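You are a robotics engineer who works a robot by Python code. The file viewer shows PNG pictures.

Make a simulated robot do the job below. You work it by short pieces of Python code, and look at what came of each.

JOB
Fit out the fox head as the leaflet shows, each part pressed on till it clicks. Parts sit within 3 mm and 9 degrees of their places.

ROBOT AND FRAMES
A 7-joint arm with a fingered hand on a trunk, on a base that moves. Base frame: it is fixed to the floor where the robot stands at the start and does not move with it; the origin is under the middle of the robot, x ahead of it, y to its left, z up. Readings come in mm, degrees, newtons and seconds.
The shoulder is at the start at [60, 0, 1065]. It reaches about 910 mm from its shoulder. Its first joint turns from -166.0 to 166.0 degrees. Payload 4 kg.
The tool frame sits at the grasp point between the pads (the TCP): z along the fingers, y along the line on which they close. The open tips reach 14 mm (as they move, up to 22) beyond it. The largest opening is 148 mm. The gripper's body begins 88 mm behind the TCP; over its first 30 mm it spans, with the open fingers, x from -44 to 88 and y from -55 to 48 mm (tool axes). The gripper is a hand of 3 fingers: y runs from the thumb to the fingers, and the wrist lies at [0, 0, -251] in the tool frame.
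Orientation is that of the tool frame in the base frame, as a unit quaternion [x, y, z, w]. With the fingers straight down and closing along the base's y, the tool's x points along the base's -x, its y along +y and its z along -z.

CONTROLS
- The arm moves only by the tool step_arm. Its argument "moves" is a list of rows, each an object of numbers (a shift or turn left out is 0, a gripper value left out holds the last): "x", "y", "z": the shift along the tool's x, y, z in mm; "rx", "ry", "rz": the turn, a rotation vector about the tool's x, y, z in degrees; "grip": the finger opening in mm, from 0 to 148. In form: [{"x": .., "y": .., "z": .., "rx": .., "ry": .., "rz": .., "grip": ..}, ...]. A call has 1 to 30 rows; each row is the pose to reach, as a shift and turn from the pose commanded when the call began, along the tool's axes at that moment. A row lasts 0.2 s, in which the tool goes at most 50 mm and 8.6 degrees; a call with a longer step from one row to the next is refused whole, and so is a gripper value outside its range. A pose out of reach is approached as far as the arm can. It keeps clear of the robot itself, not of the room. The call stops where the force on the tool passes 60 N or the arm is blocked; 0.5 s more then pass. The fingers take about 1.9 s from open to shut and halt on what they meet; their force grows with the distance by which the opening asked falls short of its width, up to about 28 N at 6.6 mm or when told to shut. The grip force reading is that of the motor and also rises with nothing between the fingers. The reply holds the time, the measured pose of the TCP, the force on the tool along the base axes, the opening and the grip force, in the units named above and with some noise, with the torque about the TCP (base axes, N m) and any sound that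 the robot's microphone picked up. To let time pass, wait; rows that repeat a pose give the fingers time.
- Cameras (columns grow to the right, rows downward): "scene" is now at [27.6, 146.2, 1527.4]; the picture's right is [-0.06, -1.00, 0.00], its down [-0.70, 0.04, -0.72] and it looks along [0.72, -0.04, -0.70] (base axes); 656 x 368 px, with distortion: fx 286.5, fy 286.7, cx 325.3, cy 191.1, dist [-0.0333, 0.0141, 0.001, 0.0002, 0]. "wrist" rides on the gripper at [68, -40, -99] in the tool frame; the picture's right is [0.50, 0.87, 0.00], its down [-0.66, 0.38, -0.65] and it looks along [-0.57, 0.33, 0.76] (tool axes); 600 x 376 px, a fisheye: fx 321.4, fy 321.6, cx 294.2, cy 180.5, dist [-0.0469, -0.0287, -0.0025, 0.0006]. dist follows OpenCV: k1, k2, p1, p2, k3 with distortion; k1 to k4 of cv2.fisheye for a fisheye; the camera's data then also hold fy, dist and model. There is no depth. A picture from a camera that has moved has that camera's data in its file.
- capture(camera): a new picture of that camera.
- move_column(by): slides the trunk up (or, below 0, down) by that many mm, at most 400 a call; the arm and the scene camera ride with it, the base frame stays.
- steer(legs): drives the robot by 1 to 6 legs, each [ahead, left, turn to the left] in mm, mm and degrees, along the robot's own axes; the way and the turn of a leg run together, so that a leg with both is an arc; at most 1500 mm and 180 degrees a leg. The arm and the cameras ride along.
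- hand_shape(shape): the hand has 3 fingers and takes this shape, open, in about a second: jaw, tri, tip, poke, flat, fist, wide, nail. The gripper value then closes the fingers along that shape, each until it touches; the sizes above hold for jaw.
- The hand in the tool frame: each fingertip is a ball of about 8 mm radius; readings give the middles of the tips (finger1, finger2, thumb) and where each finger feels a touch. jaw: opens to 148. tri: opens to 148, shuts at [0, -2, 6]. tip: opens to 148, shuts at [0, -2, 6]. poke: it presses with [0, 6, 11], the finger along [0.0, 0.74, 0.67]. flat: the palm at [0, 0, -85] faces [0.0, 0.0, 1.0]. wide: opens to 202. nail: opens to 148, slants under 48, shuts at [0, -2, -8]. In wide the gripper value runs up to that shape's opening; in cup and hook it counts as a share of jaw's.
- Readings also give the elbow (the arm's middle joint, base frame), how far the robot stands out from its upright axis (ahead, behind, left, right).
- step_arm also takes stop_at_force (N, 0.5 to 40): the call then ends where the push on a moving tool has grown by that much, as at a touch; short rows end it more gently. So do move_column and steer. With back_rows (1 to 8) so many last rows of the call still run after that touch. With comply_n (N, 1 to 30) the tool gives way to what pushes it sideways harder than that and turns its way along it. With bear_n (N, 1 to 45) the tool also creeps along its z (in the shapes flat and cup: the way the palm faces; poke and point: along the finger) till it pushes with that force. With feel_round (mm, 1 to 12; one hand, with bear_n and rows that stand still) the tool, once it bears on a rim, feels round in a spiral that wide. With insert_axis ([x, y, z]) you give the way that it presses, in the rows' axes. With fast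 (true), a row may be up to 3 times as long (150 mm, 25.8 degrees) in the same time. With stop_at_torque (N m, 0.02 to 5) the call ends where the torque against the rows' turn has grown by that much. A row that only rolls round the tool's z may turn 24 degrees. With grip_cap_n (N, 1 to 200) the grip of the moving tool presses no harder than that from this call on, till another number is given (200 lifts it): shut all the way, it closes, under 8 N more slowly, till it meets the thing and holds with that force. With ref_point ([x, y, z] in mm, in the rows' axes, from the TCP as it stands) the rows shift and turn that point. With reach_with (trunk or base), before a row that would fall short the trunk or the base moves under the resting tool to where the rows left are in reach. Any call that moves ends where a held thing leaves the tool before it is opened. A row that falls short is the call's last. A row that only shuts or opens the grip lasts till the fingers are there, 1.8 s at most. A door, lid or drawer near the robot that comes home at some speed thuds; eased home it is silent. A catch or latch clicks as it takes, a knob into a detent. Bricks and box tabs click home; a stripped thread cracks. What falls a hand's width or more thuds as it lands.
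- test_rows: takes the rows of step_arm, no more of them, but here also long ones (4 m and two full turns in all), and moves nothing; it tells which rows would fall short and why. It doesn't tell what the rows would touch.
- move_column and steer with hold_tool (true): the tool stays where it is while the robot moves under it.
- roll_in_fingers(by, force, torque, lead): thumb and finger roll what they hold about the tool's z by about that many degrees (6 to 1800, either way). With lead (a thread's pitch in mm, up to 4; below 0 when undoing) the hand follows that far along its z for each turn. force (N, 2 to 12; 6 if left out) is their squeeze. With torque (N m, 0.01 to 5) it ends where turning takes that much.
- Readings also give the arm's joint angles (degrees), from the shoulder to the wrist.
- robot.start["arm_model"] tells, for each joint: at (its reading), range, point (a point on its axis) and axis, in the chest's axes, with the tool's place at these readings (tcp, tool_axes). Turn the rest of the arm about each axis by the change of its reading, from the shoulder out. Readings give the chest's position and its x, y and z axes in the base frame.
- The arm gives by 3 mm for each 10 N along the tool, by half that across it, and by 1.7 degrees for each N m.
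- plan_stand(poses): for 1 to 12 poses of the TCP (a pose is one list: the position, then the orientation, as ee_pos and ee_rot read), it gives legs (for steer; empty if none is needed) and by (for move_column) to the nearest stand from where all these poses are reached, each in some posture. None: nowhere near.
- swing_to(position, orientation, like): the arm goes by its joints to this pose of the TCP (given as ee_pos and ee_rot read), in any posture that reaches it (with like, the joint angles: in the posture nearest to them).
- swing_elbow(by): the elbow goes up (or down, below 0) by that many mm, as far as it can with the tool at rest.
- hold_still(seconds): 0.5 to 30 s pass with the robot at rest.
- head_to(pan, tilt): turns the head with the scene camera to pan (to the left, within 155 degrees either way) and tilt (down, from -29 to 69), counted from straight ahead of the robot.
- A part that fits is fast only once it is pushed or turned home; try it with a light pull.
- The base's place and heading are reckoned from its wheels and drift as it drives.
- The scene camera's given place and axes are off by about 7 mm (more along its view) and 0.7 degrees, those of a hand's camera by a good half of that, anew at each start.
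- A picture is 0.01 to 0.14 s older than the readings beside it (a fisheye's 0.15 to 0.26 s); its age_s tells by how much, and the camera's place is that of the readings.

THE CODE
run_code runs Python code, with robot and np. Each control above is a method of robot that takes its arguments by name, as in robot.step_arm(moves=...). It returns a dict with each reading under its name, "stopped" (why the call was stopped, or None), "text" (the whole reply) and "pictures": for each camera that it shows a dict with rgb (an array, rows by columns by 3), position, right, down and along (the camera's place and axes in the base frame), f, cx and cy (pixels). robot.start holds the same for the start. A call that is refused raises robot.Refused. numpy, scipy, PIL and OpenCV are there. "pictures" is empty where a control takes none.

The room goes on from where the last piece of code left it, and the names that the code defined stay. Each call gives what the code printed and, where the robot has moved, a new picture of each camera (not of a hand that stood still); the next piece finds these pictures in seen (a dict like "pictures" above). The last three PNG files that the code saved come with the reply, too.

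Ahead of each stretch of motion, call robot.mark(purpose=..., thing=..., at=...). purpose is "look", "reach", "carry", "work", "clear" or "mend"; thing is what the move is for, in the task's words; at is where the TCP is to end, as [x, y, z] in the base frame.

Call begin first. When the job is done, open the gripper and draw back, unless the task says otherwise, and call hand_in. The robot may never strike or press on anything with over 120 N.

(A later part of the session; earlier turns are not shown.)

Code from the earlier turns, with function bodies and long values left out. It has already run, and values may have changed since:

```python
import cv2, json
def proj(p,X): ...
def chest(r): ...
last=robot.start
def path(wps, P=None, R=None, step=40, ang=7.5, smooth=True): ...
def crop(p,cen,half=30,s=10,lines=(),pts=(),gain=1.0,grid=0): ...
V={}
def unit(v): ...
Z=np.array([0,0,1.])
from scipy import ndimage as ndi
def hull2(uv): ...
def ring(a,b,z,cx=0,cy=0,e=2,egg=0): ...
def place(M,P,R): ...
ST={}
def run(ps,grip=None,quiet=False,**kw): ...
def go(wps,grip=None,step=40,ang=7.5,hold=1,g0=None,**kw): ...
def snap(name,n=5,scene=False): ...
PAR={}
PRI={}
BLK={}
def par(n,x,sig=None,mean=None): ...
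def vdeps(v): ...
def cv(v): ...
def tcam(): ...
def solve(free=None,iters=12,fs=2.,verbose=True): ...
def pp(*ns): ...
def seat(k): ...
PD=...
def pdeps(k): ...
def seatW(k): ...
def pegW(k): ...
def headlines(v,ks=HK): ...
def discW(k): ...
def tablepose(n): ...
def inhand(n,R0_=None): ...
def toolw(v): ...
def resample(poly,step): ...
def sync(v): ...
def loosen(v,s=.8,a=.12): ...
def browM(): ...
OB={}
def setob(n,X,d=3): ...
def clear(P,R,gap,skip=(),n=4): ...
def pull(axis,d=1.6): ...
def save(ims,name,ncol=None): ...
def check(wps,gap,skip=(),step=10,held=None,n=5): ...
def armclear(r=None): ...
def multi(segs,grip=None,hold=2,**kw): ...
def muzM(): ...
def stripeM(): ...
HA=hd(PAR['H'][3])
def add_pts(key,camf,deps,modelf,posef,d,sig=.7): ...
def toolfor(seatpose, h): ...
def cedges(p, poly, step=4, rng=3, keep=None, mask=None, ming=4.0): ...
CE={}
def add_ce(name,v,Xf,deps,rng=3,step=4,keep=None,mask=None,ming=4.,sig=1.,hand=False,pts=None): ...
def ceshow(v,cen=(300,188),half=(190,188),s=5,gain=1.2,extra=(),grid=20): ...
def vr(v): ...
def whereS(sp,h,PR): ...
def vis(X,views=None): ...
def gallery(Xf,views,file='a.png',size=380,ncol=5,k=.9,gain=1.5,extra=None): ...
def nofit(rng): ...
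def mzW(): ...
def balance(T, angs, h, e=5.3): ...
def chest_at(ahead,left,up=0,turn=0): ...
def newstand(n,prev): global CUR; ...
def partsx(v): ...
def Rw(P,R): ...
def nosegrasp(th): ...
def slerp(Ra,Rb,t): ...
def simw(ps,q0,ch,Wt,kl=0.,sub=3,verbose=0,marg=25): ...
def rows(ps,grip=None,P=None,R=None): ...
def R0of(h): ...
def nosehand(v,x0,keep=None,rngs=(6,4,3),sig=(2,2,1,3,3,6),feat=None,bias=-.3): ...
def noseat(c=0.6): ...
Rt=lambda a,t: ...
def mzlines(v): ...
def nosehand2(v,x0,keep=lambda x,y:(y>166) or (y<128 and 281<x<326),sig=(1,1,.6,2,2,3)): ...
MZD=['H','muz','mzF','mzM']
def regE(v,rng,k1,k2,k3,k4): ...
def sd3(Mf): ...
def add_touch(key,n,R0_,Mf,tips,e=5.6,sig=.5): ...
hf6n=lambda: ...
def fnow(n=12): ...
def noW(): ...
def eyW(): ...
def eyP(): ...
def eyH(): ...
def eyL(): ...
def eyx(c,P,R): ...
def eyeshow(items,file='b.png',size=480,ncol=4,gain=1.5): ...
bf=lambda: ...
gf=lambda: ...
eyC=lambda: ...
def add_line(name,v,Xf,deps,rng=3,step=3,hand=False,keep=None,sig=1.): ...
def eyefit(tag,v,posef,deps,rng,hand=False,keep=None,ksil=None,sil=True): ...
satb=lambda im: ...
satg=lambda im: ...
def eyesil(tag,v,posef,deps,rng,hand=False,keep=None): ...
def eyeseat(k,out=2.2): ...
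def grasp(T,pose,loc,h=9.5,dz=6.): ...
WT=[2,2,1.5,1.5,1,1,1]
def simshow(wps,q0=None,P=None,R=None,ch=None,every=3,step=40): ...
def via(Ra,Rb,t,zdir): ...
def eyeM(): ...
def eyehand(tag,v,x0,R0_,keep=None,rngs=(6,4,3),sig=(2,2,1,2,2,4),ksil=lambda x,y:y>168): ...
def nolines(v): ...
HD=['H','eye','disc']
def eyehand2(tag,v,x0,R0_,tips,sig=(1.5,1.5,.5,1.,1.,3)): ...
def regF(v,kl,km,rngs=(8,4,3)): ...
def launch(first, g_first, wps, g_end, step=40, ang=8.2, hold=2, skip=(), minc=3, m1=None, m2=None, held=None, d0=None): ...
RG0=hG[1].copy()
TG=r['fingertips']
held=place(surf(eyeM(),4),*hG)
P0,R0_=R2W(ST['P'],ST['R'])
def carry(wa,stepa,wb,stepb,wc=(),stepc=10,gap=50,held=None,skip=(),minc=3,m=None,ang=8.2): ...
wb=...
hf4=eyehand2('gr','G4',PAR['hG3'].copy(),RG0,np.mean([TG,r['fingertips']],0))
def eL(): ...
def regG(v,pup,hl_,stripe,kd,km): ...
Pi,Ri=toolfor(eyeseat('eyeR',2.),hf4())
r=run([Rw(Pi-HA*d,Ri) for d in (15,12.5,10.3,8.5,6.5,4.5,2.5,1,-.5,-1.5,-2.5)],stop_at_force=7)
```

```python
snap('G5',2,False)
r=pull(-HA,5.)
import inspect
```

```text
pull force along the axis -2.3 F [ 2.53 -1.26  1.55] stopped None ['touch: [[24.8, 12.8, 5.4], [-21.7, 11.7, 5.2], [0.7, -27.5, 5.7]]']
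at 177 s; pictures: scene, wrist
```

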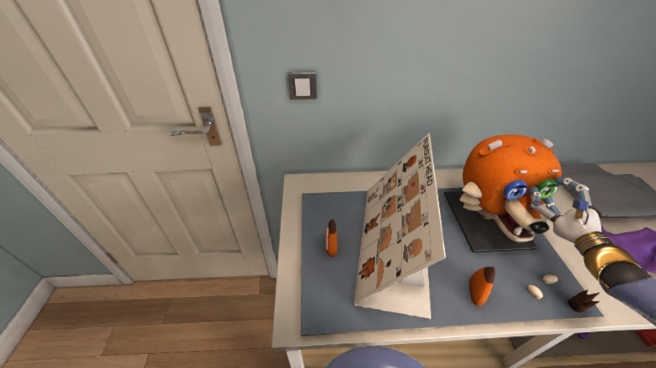

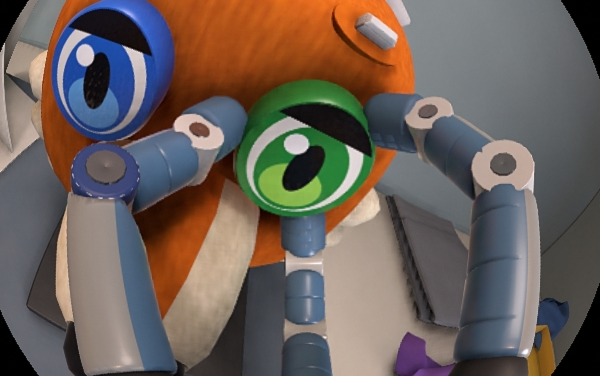

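```python
setob('eyeR',place(eyeM(),*eyeseat('eyeR',1.8)),2); del OB['peg_eyeR']
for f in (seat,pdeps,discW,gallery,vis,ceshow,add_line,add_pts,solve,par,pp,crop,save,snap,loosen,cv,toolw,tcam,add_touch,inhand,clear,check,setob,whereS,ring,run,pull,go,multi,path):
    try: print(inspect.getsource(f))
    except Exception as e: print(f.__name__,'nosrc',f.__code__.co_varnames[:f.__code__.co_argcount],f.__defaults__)
print({k:np.round(v,2).tolist() for k,v in PAR.items() if not (k[0] in 'v' )})
print(list(V))
```

```text
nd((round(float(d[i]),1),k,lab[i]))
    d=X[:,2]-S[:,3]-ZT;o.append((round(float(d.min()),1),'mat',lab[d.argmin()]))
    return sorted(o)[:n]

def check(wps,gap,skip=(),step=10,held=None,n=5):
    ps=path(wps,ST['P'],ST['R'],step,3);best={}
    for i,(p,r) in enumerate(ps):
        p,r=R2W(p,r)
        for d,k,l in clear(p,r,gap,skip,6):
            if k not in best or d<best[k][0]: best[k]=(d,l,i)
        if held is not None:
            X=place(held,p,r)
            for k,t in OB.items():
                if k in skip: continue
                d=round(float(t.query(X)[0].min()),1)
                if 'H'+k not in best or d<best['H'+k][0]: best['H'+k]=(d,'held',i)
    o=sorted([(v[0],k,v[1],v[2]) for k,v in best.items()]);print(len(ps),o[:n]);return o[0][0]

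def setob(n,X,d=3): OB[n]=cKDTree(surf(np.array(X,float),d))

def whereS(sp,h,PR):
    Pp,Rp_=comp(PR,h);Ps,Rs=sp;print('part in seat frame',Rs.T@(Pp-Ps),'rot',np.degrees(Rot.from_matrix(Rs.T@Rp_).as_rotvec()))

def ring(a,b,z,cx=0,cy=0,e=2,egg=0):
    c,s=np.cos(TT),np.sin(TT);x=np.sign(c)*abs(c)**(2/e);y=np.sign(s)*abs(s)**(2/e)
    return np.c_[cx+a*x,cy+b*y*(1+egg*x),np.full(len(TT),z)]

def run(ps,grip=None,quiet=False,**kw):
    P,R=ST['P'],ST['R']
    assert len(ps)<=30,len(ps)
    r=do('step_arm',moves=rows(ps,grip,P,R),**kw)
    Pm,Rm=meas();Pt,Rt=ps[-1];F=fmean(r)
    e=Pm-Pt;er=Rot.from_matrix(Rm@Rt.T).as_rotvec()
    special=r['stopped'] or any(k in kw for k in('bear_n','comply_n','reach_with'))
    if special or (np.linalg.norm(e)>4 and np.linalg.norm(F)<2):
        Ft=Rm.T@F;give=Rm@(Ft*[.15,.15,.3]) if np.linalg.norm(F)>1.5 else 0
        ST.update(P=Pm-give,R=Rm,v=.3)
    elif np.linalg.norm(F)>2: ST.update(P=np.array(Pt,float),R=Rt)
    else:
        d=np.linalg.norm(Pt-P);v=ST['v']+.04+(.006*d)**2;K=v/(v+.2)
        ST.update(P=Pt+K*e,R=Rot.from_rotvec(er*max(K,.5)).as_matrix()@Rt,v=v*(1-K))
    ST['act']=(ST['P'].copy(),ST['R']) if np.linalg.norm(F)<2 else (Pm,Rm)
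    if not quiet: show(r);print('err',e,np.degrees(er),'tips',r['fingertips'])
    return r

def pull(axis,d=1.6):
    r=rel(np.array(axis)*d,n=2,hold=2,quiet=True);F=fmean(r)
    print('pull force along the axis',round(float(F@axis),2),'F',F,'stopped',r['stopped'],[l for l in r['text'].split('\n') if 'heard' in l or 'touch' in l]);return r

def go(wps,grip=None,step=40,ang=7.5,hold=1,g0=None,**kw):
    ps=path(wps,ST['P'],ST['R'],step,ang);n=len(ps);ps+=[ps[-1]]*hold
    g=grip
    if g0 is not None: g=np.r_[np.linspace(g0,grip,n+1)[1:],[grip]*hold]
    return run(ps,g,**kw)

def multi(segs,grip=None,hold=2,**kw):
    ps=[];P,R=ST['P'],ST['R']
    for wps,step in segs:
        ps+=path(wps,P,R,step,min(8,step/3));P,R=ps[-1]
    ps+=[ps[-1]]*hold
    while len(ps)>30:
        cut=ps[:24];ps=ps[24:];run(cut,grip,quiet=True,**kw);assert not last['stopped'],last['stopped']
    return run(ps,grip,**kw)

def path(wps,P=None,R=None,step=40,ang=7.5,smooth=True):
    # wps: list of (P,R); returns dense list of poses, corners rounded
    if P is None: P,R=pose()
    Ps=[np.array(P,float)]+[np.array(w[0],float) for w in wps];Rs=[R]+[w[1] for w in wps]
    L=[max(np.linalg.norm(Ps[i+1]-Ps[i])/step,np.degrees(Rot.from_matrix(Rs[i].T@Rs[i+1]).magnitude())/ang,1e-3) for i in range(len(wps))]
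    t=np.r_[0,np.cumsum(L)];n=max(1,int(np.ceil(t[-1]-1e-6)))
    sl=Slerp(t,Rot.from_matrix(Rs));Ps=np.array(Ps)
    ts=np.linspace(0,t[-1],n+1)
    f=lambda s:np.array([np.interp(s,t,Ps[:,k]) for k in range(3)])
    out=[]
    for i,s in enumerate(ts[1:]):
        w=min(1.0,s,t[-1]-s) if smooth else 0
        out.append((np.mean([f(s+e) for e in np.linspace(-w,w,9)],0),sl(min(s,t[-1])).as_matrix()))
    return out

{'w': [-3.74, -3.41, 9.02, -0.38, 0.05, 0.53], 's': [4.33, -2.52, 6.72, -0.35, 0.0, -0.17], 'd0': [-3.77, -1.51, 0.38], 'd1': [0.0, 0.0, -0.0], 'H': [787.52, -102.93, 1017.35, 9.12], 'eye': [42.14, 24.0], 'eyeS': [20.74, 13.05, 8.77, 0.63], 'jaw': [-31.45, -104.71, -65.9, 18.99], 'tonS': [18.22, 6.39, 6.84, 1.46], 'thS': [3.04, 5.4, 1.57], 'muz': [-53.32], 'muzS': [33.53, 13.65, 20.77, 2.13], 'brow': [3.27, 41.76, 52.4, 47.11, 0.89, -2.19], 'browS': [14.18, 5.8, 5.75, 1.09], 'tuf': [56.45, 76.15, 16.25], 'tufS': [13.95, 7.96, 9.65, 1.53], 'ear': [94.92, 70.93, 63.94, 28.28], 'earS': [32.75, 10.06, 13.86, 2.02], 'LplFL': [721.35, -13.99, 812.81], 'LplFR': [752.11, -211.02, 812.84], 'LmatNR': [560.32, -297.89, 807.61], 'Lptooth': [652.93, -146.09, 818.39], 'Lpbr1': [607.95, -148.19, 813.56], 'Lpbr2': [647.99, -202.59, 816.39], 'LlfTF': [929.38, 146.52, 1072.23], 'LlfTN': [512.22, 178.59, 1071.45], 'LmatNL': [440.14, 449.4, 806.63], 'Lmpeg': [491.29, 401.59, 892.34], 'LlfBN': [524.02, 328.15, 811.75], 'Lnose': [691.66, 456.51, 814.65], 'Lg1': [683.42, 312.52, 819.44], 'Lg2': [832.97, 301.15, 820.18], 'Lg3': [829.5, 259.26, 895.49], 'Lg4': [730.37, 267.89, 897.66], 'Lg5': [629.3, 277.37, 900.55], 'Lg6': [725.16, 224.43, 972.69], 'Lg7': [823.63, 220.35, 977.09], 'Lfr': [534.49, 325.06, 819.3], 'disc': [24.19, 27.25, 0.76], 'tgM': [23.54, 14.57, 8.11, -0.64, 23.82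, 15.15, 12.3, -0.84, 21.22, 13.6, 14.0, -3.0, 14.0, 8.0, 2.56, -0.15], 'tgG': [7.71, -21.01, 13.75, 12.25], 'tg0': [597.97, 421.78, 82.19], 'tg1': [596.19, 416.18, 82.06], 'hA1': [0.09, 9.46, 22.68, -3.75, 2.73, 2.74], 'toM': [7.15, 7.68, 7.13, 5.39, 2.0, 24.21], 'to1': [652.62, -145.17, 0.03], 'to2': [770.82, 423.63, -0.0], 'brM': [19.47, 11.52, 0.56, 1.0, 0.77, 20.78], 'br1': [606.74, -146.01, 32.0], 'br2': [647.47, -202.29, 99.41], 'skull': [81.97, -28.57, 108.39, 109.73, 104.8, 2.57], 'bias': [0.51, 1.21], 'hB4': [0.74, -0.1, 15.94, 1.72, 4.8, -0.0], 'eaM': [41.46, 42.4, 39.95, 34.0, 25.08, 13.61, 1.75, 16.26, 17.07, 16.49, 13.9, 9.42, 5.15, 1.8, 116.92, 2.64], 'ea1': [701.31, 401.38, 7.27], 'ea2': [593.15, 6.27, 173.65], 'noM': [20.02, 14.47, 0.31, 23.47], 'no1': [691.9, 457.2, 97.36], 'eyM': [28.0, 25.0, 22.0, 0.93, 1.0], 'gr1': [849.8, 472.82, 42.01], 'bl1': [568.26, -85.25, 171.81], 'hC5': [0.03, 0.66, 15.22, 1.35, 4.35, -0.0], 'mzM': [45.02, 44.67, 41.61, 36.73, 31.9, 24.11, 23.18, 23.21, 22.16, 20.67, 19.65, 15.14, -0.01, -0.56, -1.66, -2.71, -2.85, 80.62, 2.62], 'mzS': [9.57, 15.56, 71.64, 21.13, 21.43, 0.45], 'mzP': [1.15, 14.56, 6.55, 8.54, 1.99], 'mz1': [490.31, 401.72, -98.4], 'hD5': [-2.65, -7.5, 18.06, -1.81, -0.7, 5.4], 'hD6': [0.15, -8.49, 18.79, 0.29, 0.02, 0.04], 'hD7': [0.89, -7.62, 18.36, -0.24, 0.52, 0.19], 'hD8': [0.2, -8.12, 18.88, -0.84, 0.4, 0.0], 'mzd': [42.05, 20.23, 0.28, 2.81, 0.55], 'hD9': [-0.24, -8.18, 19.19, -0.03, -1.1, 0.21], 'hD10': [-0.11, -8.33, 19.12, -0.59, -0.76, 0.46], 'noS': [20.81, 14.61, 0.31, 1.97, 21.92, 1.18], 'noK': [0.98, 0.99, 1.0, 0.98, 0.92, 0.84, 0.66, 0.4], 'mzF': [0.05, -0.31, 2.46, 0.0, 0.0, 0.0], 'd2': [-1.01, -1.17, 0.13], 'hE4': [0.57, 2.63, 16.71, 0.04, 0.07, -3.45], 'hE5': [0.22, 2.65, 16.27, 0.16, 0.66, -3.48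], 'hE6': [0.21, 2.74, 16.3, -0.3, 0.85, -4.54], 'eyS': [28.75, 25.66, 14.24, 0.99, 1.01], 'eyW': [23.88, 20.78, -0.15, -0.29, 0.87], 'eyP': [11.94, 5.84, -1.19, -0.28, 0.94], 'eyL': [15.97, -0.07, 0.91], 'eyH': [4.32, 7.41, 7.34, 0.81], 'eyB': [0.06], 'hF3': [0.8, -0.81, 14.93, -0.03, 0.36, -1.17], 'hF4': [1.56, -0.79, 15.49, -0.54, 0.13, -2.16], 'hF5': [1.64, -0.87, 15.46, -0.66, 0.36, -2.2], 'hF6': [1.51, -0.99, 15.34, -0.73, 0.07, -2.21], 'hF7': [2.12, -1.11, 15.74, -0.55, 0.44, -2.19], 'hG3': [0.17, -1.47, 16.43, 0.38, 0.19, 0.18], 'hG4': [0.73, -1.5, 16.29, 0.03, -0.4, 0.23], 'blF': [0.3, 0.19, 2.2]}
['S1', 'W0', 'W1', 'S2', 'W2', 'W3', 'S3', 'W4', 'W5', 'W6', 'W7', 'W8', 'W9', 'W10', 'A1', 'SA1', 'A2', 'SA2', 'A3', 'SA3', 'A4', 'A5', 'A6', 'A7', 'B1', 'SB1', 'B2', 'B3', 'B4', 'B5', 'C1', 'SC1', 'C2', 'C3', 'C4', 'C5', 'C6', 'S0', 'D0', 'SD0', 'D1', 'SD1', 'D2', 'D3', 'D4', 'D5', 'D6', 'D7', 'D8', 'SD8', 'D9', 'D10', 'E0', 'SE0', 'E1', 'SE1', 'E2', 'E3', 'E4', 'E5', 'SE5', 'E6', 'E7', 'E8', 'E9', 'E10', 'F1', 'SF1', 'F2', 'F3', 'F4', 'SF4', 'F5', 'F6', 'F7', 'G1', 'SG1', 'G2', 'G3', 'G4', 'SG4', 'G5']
at 177 s; pictures: none, as the robot has not moved
```

```python
print(PD); print(PRI['brow'],PRI['browS'],PRI['tuf'],PRI['ear'])
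print(vis(seatW('brL')[0])[:14]);print(vis(seatW('brR')[0])[:14])
vl=[v for d,v in vis(seatW('brL')[0])[:10]];vr_=[v for d,v in vis(seatW('brR')[0])[:10]]
gallery(lambda:pegW('brL'),vl,'a.png',k=1.5,gain=1.2);gallery(lambda:pegW('brR'),vr_,'b.png',k=1.5,gain=1.2)
```

```text
{'eye': ('eye', 'eyeS', 'disc'), 'tongue': ('jaw', 'tonS'), 'th': ('jaw', 'thS'), 'muz': ('muz', 'muzS'), 'br': ('brow', 'browS'), 'tuft': ('tuf', 'tufS'), 'ear': ('ear', 'earS')}
(array([ 3., 42., 53., 35.,  0.,  0.]), array([10.,  8.,  8., 20., 10., 10.])) (array([16. ,  5. ,  6. ,  1.3]), array([6. , 3. , 3. , 0.7])) (array([50., 78., 15.]), array([10., 10., 15.])) (array([95., 72., 65., 28.]), array([10., 10., 10., 10.]))
[(118, 'F6'), (119, 'F7'), (123, 'A2'), (130, 'F5'), (141, 'F4'), (170, 'A1'), (172, 'D10'), (189, 'D9'), (205, 'D8'), (273, 'E8'), (274, 'E9'), (276, 'E10'), (278, 'E6'), (278, 'E7')]
[(116, 'G5'), (136, 'G4'), (197, 'A1'), (263, 'E8'), (263, 'E9'), (265, 'E10'), (268, 'E6'), (268, 'E7'), (286, 'E5'), (309, 'E0'), (375, 'D0'), (376, 'E1'), (600, 'W1'), (836, 'SA2')]
at 177 s; pictures: a.png, b.png
```

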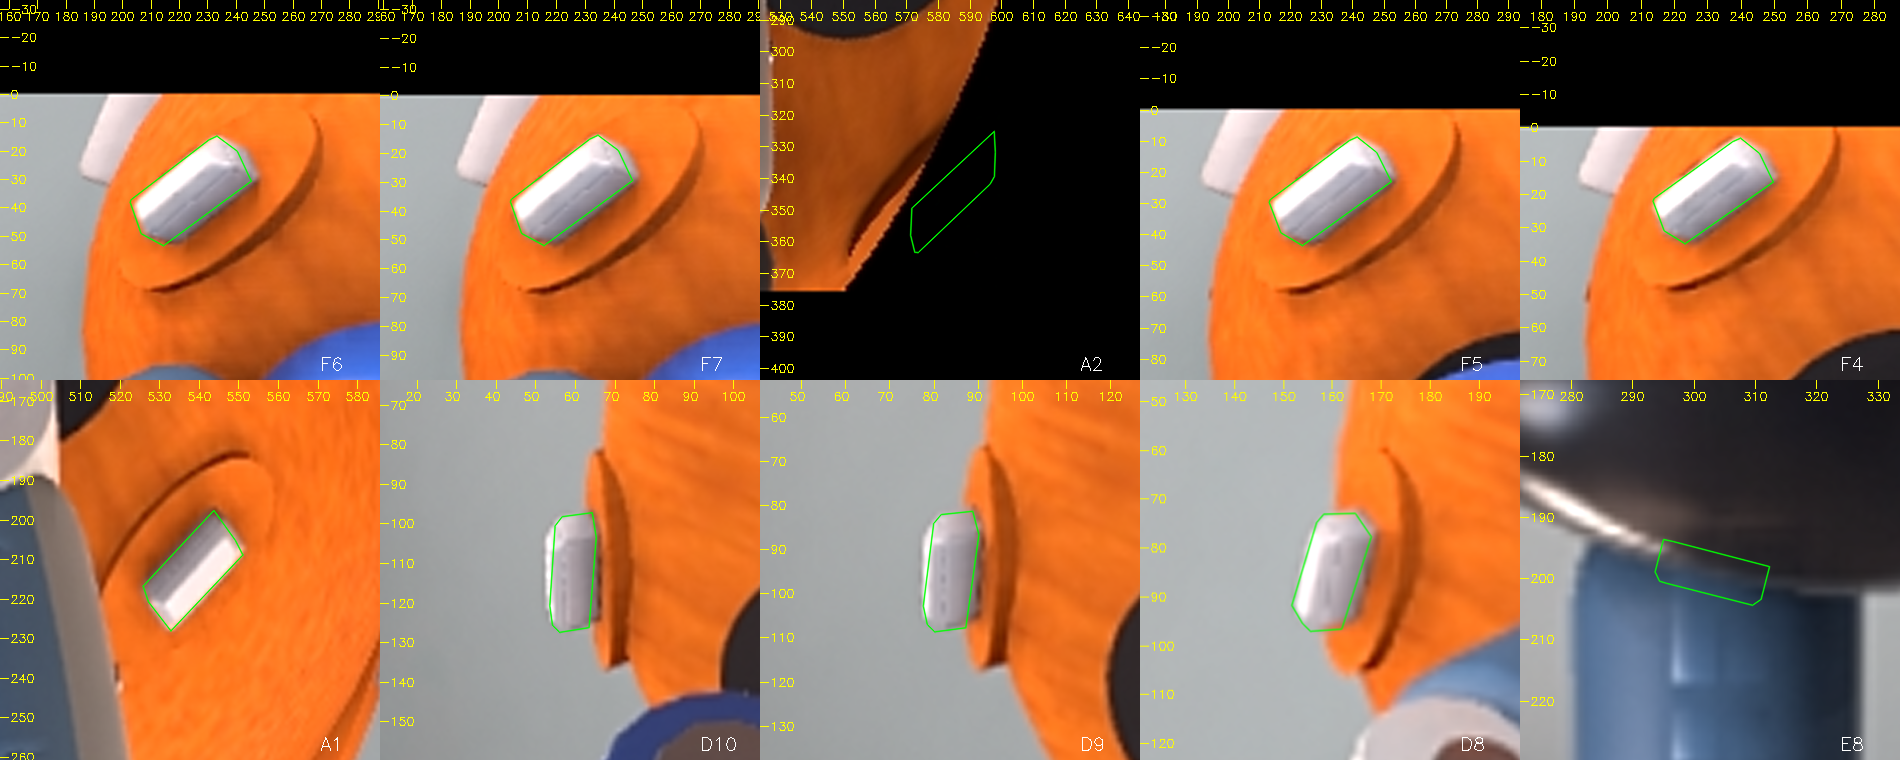

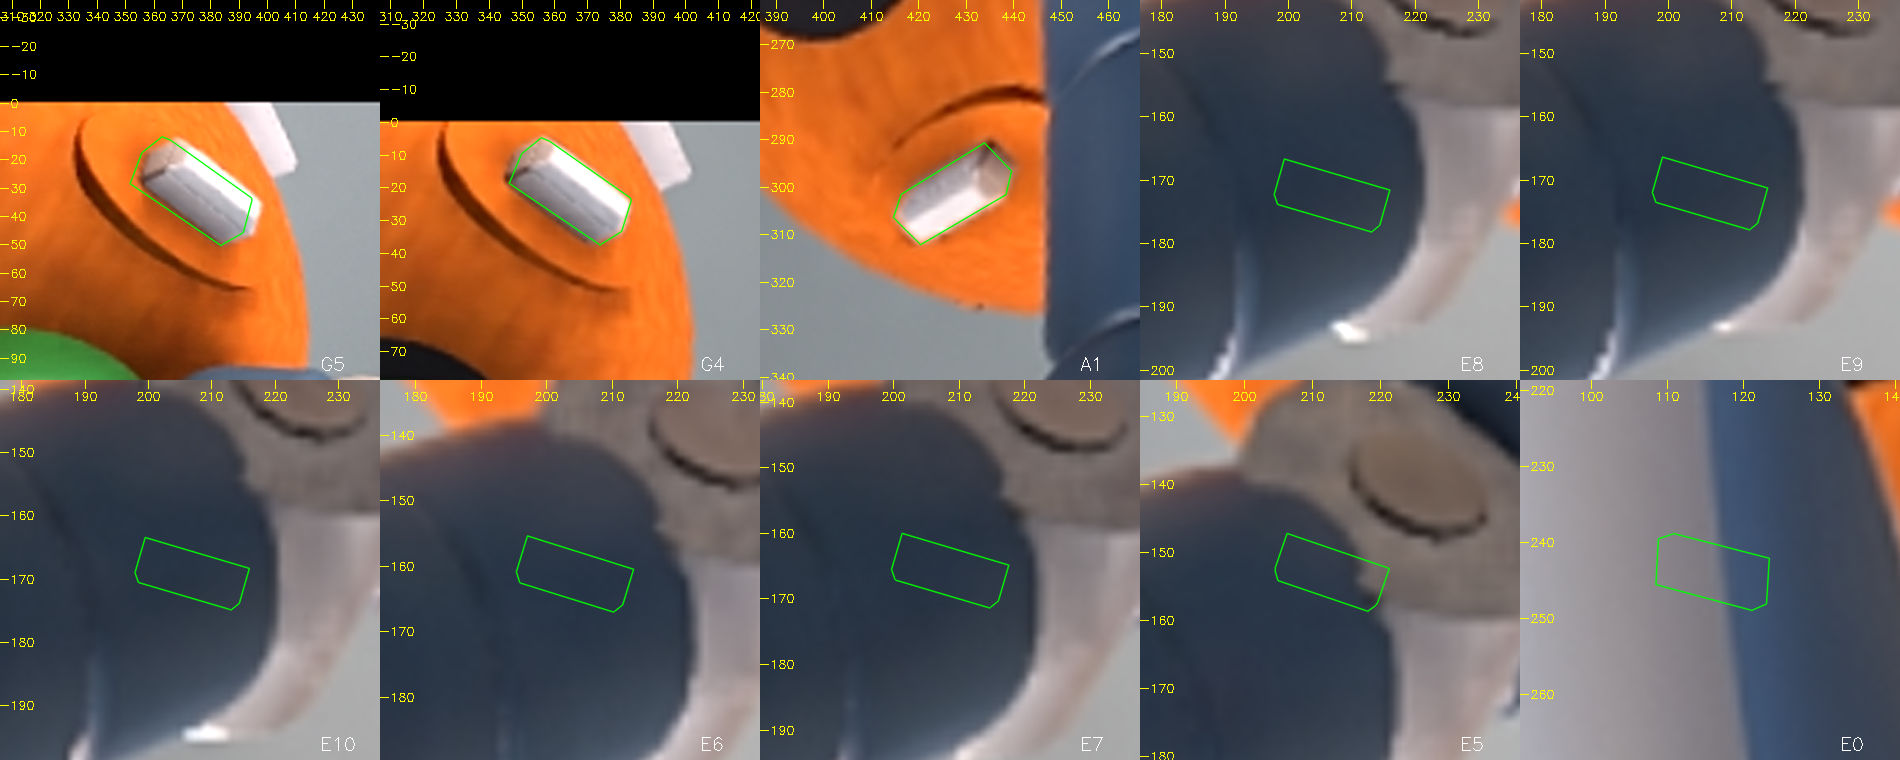

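```python
par('brPad',[15.,8.5,0,0],[4,4,.3,.3])
def padW(k):
    a,b,cx,cy=PAR['brPad'];return place(ring(a,b,0,0,0),*seatW(k))
def bshow(items,file='a.png',size=640,ncol=3,gain=1.1,ov=True):
    ims=[]
    for k,v in items:
        c=cv(v);uv=proj(c,padW(k));half=int(np.ptp(uv,axis=0).max()*.65+3)
        E=[e for (a,kk),(c_,X,e) in CE.items() if a==v and kk.startswith(k)]
        im=crop(V[v]['p'],(uv.max(0)+uv.min(0))/2,half,size/2/half,[hull2(uv)[0],hull2(proj(c,pegW(k)))[0]] if ov else [],np.vstack(E) if (E and ov) else (),gain=gain,grid=10)
        im=cv2.resize(im,(size,size));cv2.putText(im,v,(size-60,size-10),0,.6,(255,255,255),1);ims.append(im)
    save(ims,file,ncol)
BI=[('brL','F6'),('brL','F4'),('brL','A1'),('brL','D10'),('brL','D8'),('brR','G5'),('brR','G4'),('brR','A1'),('brL','D9')]
bshow(BI,'a.png',ov=False);bshow(BI,'b.png')
```

```text
at 177 s; pictures: a.png, b.png
```

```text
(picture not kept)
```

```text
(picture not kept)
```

```python
def negedges(p,poly,step=3,rng=3,ming=5.,keep=None,sign=-1):
    im=p['rgbf'];Y=im@np.array([.299,.587,.114],np.float32);P,N=resample(poly,step);c0=np.mean(poly,0);ts=np.arange(-rng-1,rng+1.01,.25);out=[]
    for q,n in zip(P,N):
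        if n@(q-c0)<0: n=-n
        if not(3<q[0]<im.shape[1]-4 and 3<q[1]<im.shape[0]-4): continue
        if keep is not None and not keep(*q): continue
        t=np.array([-n[1],n[0]]);pr=0
        for o in(-1,0,1):
            X=q+ts[:,None]*n+o*t;pr=pr+ndi.map_coordinates(Y,[X[:,1],X[:,0]],order=1,mode='nearest')/3
        g=sign*ndi.gaussian_filter1d(pr,2.,order=1)*4;i=4+np.argmax(g[4:-4])
        if g[i]<ming or i in(4,len(g)-5): continue
        den=g[i-1]-2*g[i]+g[i+1];d=0.5*(g[i-1]-g[i+1])/den if den<0 else 0
        out.append(q+(ts[i]+d*.25)*n)
    return np.array(out).reshape(-1,2)
def pegB():
    l,w,h,ch=PAR['browS'];s=np.array([[1,1],[1,-1],[-1,-1],[-1,1]])/2;e=.55
    oc=lambda L,W,z:np.vstack([np.c_[s*[L-2*e,W],np.full(4,z)],np.c_[s*[L,W-2*e],np.full(4,z)]])
    return np.vstack([oc(l,w,0),oc(l,w,h-ch),oc(l-1.4*ch,w-1.4*ch,h)])
pegBW=lambda k:place(pegB(),*seatW(k))
par('brPad',[16.7,9.8,0,0],[4,4,.3,.3]);PAR['brow'][:]=[3.9,41.76,51.8,45,0,0];PAR['browS'][:]=[14.4,6,6.8,1.6]
for k in ['sil_brR_A1','sil_brL_A1']: BLK.pop(k,None)
for v in ('G5','F6','F5'): loosen(v,1.5,.3)
def outside_peg(k,v,m=2.5):
    eq=hull2(proj(cv(v),pegBW(k)))[1];return lambda x,y:(np.array([x,y])@eq[:,:2].T+eq[:,2]).max()>m
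def brfit(k,v,rng=3,pad=True):
    add_ce(k,v,lambda:pegBW(k),['H','brow','browS'],rng,2.5)
    if pad:
        op=outside_peg(k,v);poly=hull2(proj(cv(v),padW(k)))[0]
        e=negedges(V[v]['p'],poly,3,rng,7.,op)
        if v in('D8','D9','D10'):
            cx=poly[:,0].mean();ys=poly[:,1]
            # far rim against the wall
            left=lambda x,y:op(x,y) and x<np.interp(y,[ys.min(),ys.max()],[poly[ys.argmin(),0],poly[ys.argmax(),0]])
            e=np.array([q for q in e if not left(*q)]).reshape(-1,2)
            e2=cedges(V[v]['p'],poly,2,rng,lambda x,y:left(x,y) and (v!='D8' or y>85),None,8.)
            e=np.vstack([e,e2])
        add_ce(k+'pad',v,lambda:padW(k),['H','brow','brPad'],pts=e)
BV=BI+[('brL','F5')]
for it,rng in enumerate((4,3,2,1.5)):
    for k,v in BV: brfit(k,v,rng)
    solve(['brow','browS','brPad','vG5','vF6','vF5'])
    pp('brow','browS','brPad')
pegW0=pegW
def pegW(k): return pegBW(k) if k.startswith('br') else pegW0(k)
bshow(BI,'b.png')
```

```text
cost 282.2 iters 4 N 32
brow [ 4.68 41.44 51.6  45.38  7.74 -5.82] +- [0.1  0.07 0.04 0.67 0.55 0.39]
browS [15.16  4.99  8.05  1.97] +- [0.12 0.12 0.17 0.23]
brPad [16.69  9.25  0.    0.  ] +- [0.1 0.1 0.3 0.3]
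cost 194.6 iters 4 N 32
brow [ 4.7  41.42 51.93 41.75  8.15 -5.56] +- [0.11 0.07 0.07 0.93 0.62 0.37]
browS [15.16  5.46  7.84  2.17] +- [0.11 0.13 0.19 0.24]
brPad [16.85  9.34  0.    0.  ] +- [0.11 0.09 0.3  0.3 ]
cost 163.5 iters 2 N 32
brow [ 4.64 41.43 52.01 41.    7.9  -5.41] +- [0.11 0.07 0.06 0.76 0.58 0.37]
browS [15.08  5.55  7.73  2.12] +- [0.11 0.12 0.19 0.24]
brPad [16.85  9.36  0.    0.  ] +- [0.1  0.09 0.3  0.3 ]
cost 146.6 iters 3 N 32
brow [ 4.63 41.42 52.05 40.69  8.02 -5.41] +- [0.11 0.07 0.06 0.74 0.58 0.37]
browS [15.09  5.59  7.69  2.11] +- [0.11 0.12 0.19 0.24]
brPad [16.9   9.36  0.    0.  ] +- [0.1  0.09 0.3  0.3 ]
at 177 s; pictures: b.png
```

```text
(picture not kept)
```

```python
for k in('brL','brR'): setob('peg_'+k,pegW(k),1.5)
brW=lambda n:place(browM(),*tablepose(n))
print(vis(brW('br1').mean(0))[:16]);print(vis(brW('br2').mean(0))[:16])
gallery(lambda:brW('br1'),[v for d,v in vis(brW('br1').mean(0))[:15]],'a.png',k=.8,gain=1.0);gallery(lambda:brW('br2'),[v for d,v in vis(brW('br2').mean(0))[:15]],'b.png',k=.8,gain=1.0)
```

```text
[(100, 'B3'), (103, 'B2'), (144, 'B1'), (172, 'F2'), (173, 'F3'), (203, 'F1'), (267, 'C6'), (274, 'C5'), (469, 'D0'), (625, 'W8'), (630, 'W10'), (630, 'W9'), (635, 'W5'), (636, 'W6'), (651, 'W4'), (664, 'W1')]
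[(138, 'B3'), (140, 'B2'), (172, 'B1'), (232, 'F2'), (233, 'F3'), (249, 'A5'), (251, 'A6'), (251, 'A7'), (254, 'A4'), (256, 'F1'), (260, 'A3'), (267, 'A2'), (286, 'C6'), (293, 'C5'), (335, 'A1'), (442, 'E0')]
at 177 s; pictures: a.png, b.png
```

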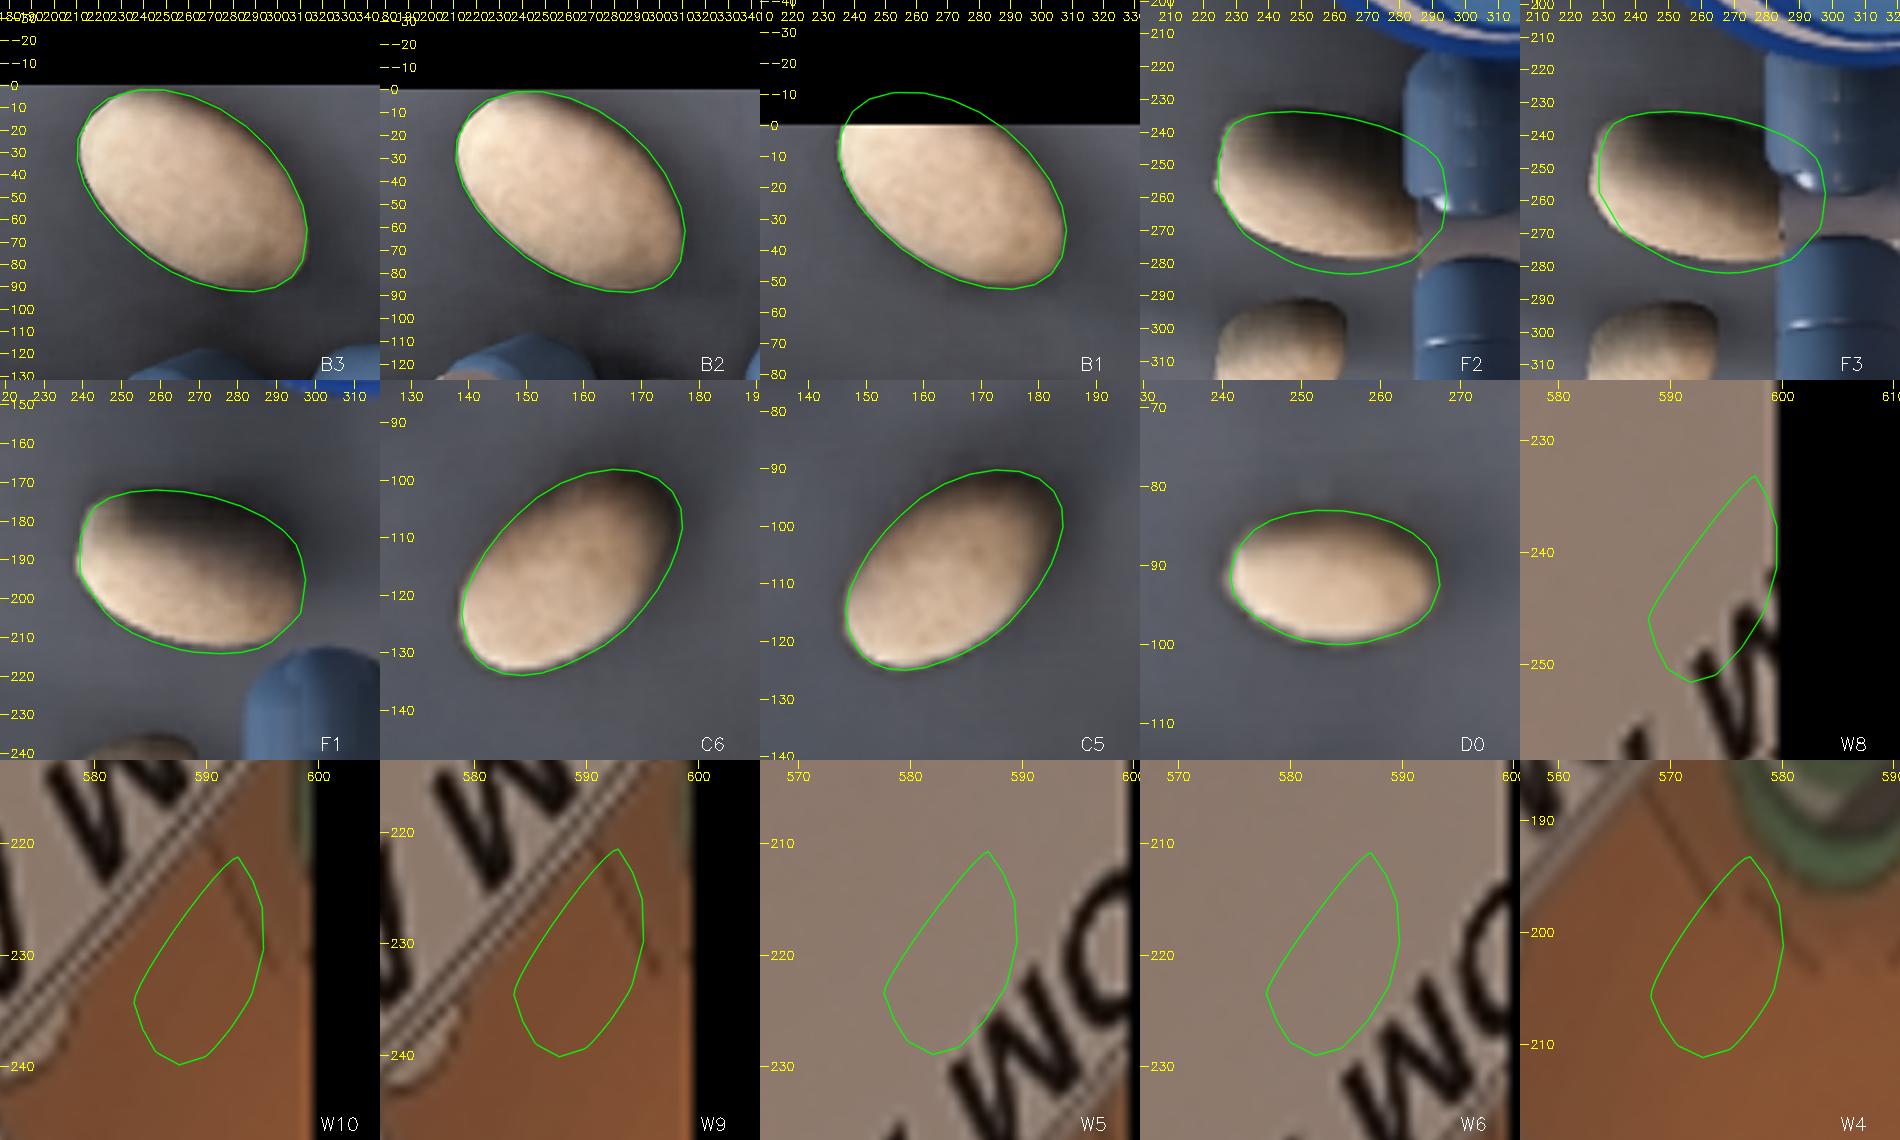

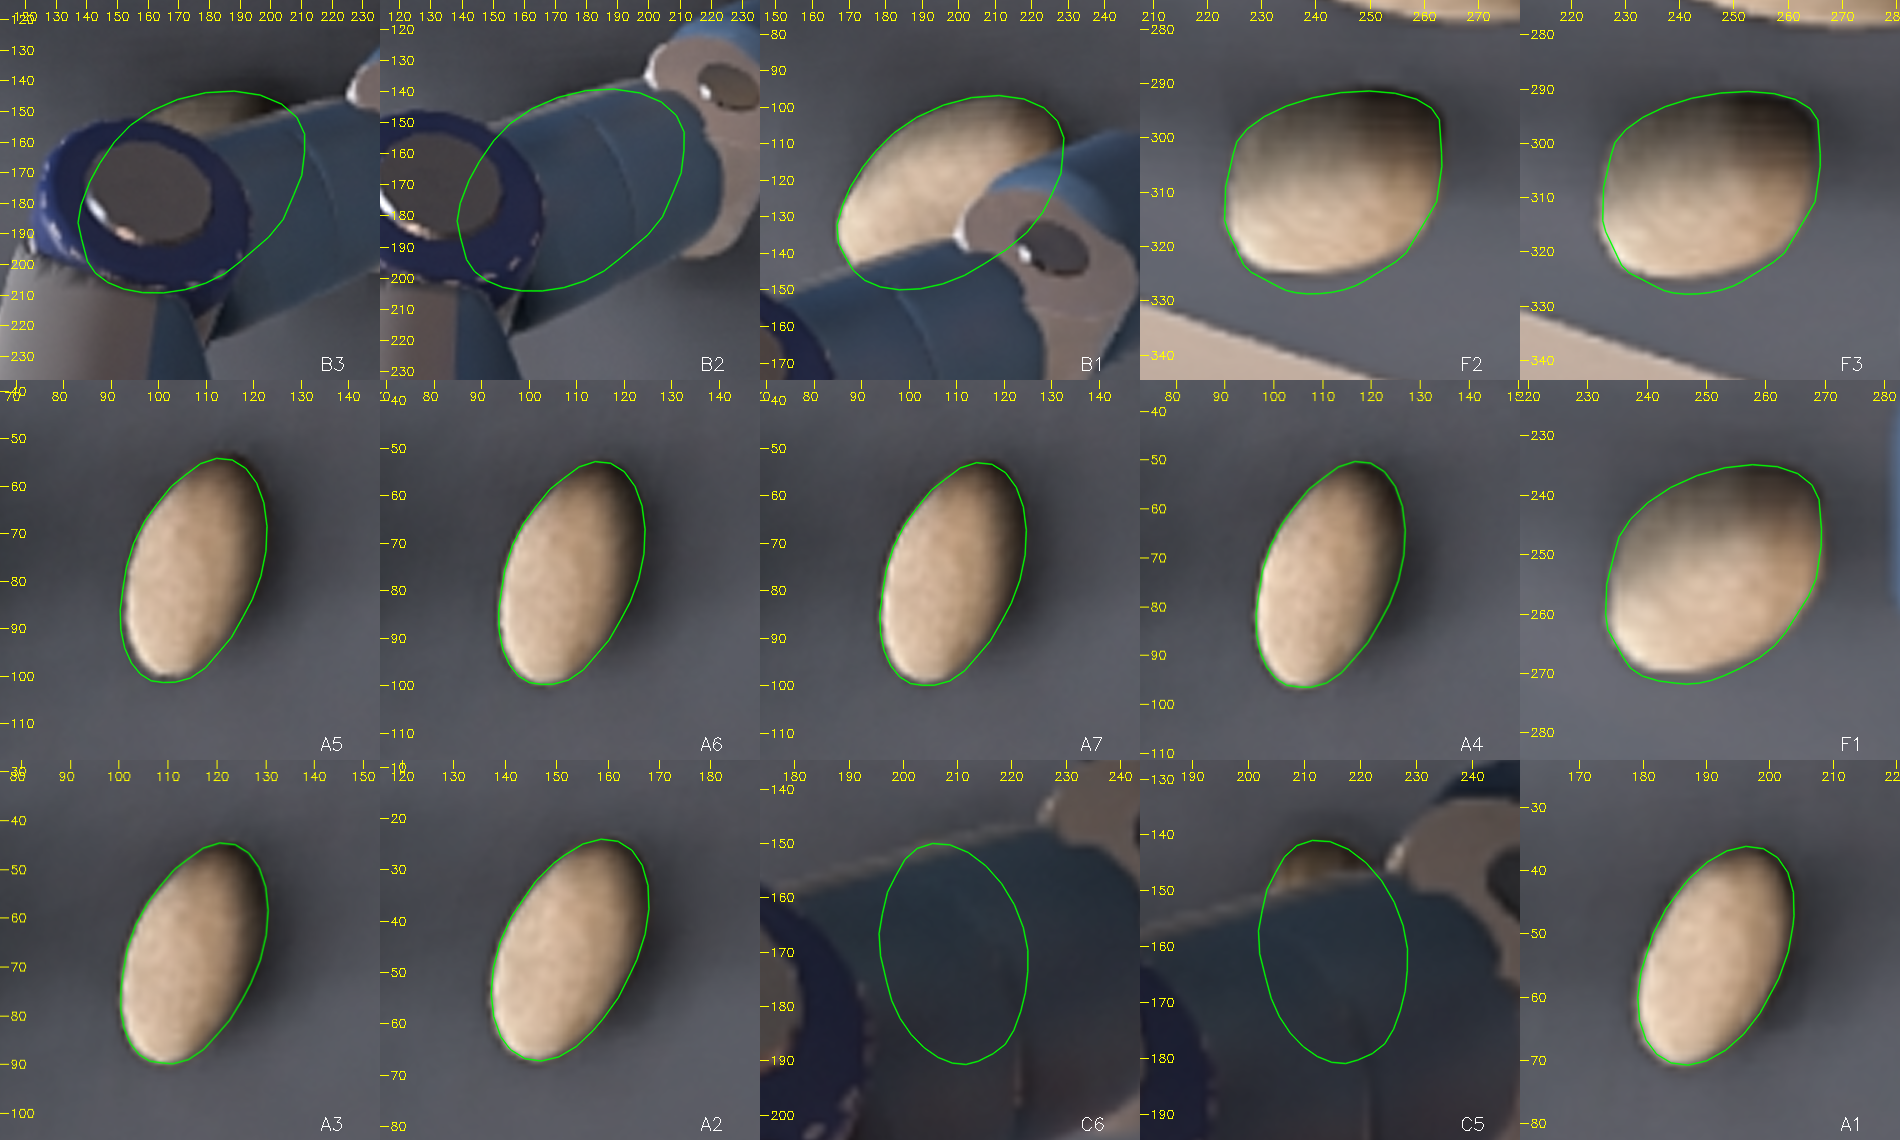

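```python
ims=[]
for n,v in [('br1','F1'),('br1','F2'),('br2','F2'),('br2','F1'),('br1','B2'),('br2','A6')]:
    uv=proj(cv(v),brW(n));half=int(np.ptp(uv,axis=0).max()*.65+3)
    p=dict(V[v]['p']);p['rgbf']=255*(p['rgbf']/255)**.6
    im=crop(p,(uv.max(0)+uv.min(0))/2,half,640/2/half,[],gain=1.1,grid=10);ims.append(cv2.resize(im,(640,640)))
save(ims,'a.png',3)
print([ (v,np.round(np.degrees(np.arcsin(unit(cv(v)['position']-brW(n).mean(0))[2])))) for n,v in [('br1','F1'),('br1','F2'),('br2','F2'),('br2','F1'),('br1','B2'),('br2','A6')]])
```

```text
[('F1', np.float64(45.0)), ('F2', np.float64(33.0)), ('F2', np.float64(24.0)), ('F1', np.float64(34.0)), ('B2', np.float64(72.0)), ('A6', np.float64(52.0))]
at 177 s; pictures: a.png
```

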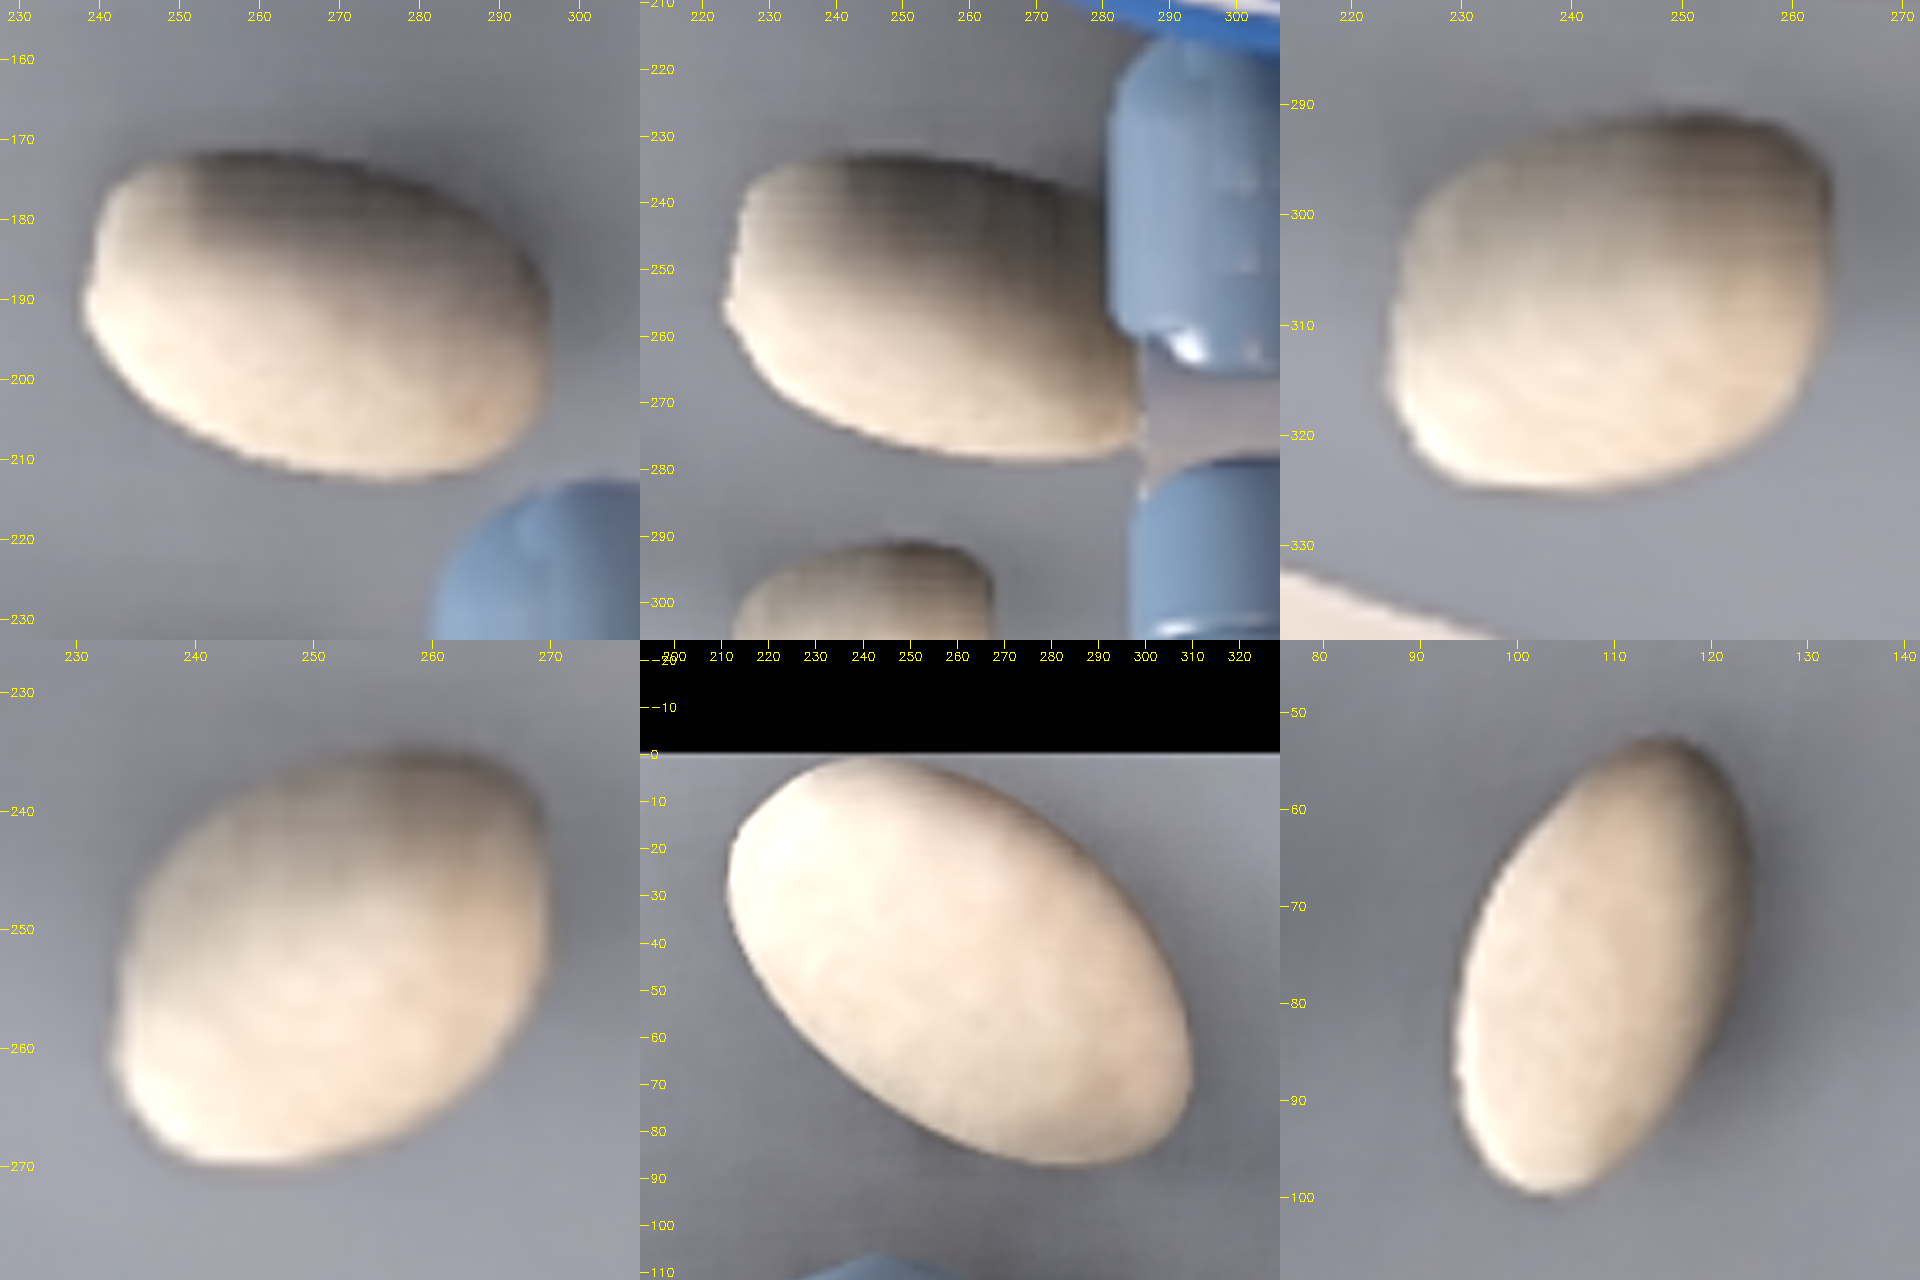

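```python
for k in [k for k in BLK if k.startswith(('p_br1','p_br2','ce_br1','ce_br2'))]: del BLK[k]
par('brS',[19.3,11.,10.,17.,.97],[2,2,3,3,.03])
def browM():
    a,b,h1,H,k0=PAR['brS']
    return np.vstack([ring(a*k0,b*k0,0)]+[ring(a*np.cos(t)+1e-3,b*np.cos(t)+1e-3,h1+(H-h1)*np.sin(t)) for t in np.radians([0,18,36,54,72,88])])
def tp1(n): P,R=tablepose(n);return P+[0,0,1.],R
brW=lambda n:place(browM(),*tp1(n))
def gedges(v,poly,step,rng,keep=None,ming=4.):
    p=dict(V[v]['p']);p['rgbf']=255*(np.maximum(p['rgbf'],0)/255)**.5;return cedges(p,poly,step,rng,keep,None,ming)
BRV=[('br1','F1',None),('br1','F2',lambda x,y:x<279),('br2','F2',None),('br2','F1',None),('br1','B2',None),('br1','B3',None),('br1','B1',None),('br2','A6',None),('br2','A3',None),('br2','A1',None),('br1','C6',None),('br1','C5',None),('br1','D0',None),('br2','B1',lambda x,y:(y<136 and x<185) or y<106)]
for rng in (4,3,2):
    for n,v,kp in BRV:
        e=gedges(v,hull2(proj(cv(v),brW(n)))[0],3,rng,kp);add_ce(n,v,(lambda n=n:brW(n)),[n,'brS'],pts=e)
    solve(['br1','br2','brS']);pp('brS','br1','br2')
def tiles(items,file='a.png',size=380,ncol=5,g=.6):
    ims=[]
    for n,v in items:
        c,X,e=CE[v,n];uv=proj(c(),X());half=int(np.ptp(uv,axis=0).max()*.62+3)
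        p=dict(V[v]['p']);p['rgbf']=255*(np.maximum(p['rgbf'],0)/255)**g
        im=cv2.resize(crop(p,(uv.max(0)+uv.min(0))/2,half,size/2/half,[hull2(uv)[0]],e,grid=10),(size,size));cv2.putText(im,v,(size-60,size-10),0,.6,(255,255,255),1);ims.append(im)
    save(ims,file,ncol)
tiles([(n,v) for n,v,k in BRV])
```

```text
cost 606.1 iters 4 N 11
brS [18.86 10.47  9.13 16.8   0.99] +- [0.08 0.07 0.32 0.21 0.01]
br1 [ 606.55 -145.96   32.93] +- [0.06 0.04 0.25]
br2 [ 647.02 -202.03   98.19] +- [0.08 0.13 0.59]
cost 515.7 iters 3 N 11
brS [18.87 10.42  9.15 16.79  0.99] +- [0.08 0.07 0.32 0.21 0.01]
br1 [ 606.56 -145.98   32.92] +- [0.06 0.04 0.25]
br2 [ 647.05 -201.97   97.46] +- [0.08 0.14 0.6 ]
cost 306.3 iters 3 N 11
brS [18.9  10.38  9.   16.83  1.  ] +- [0.08 0.07 0.33 0.21 0.01]
br1 [ 606.65 -146.02   33.08] +- [0.06 0.04 0.25]
br2 [ 647.03 -201.92   97.61] +- [0.08 0.14 0.59]
at 177 s; pictures: a.png
```

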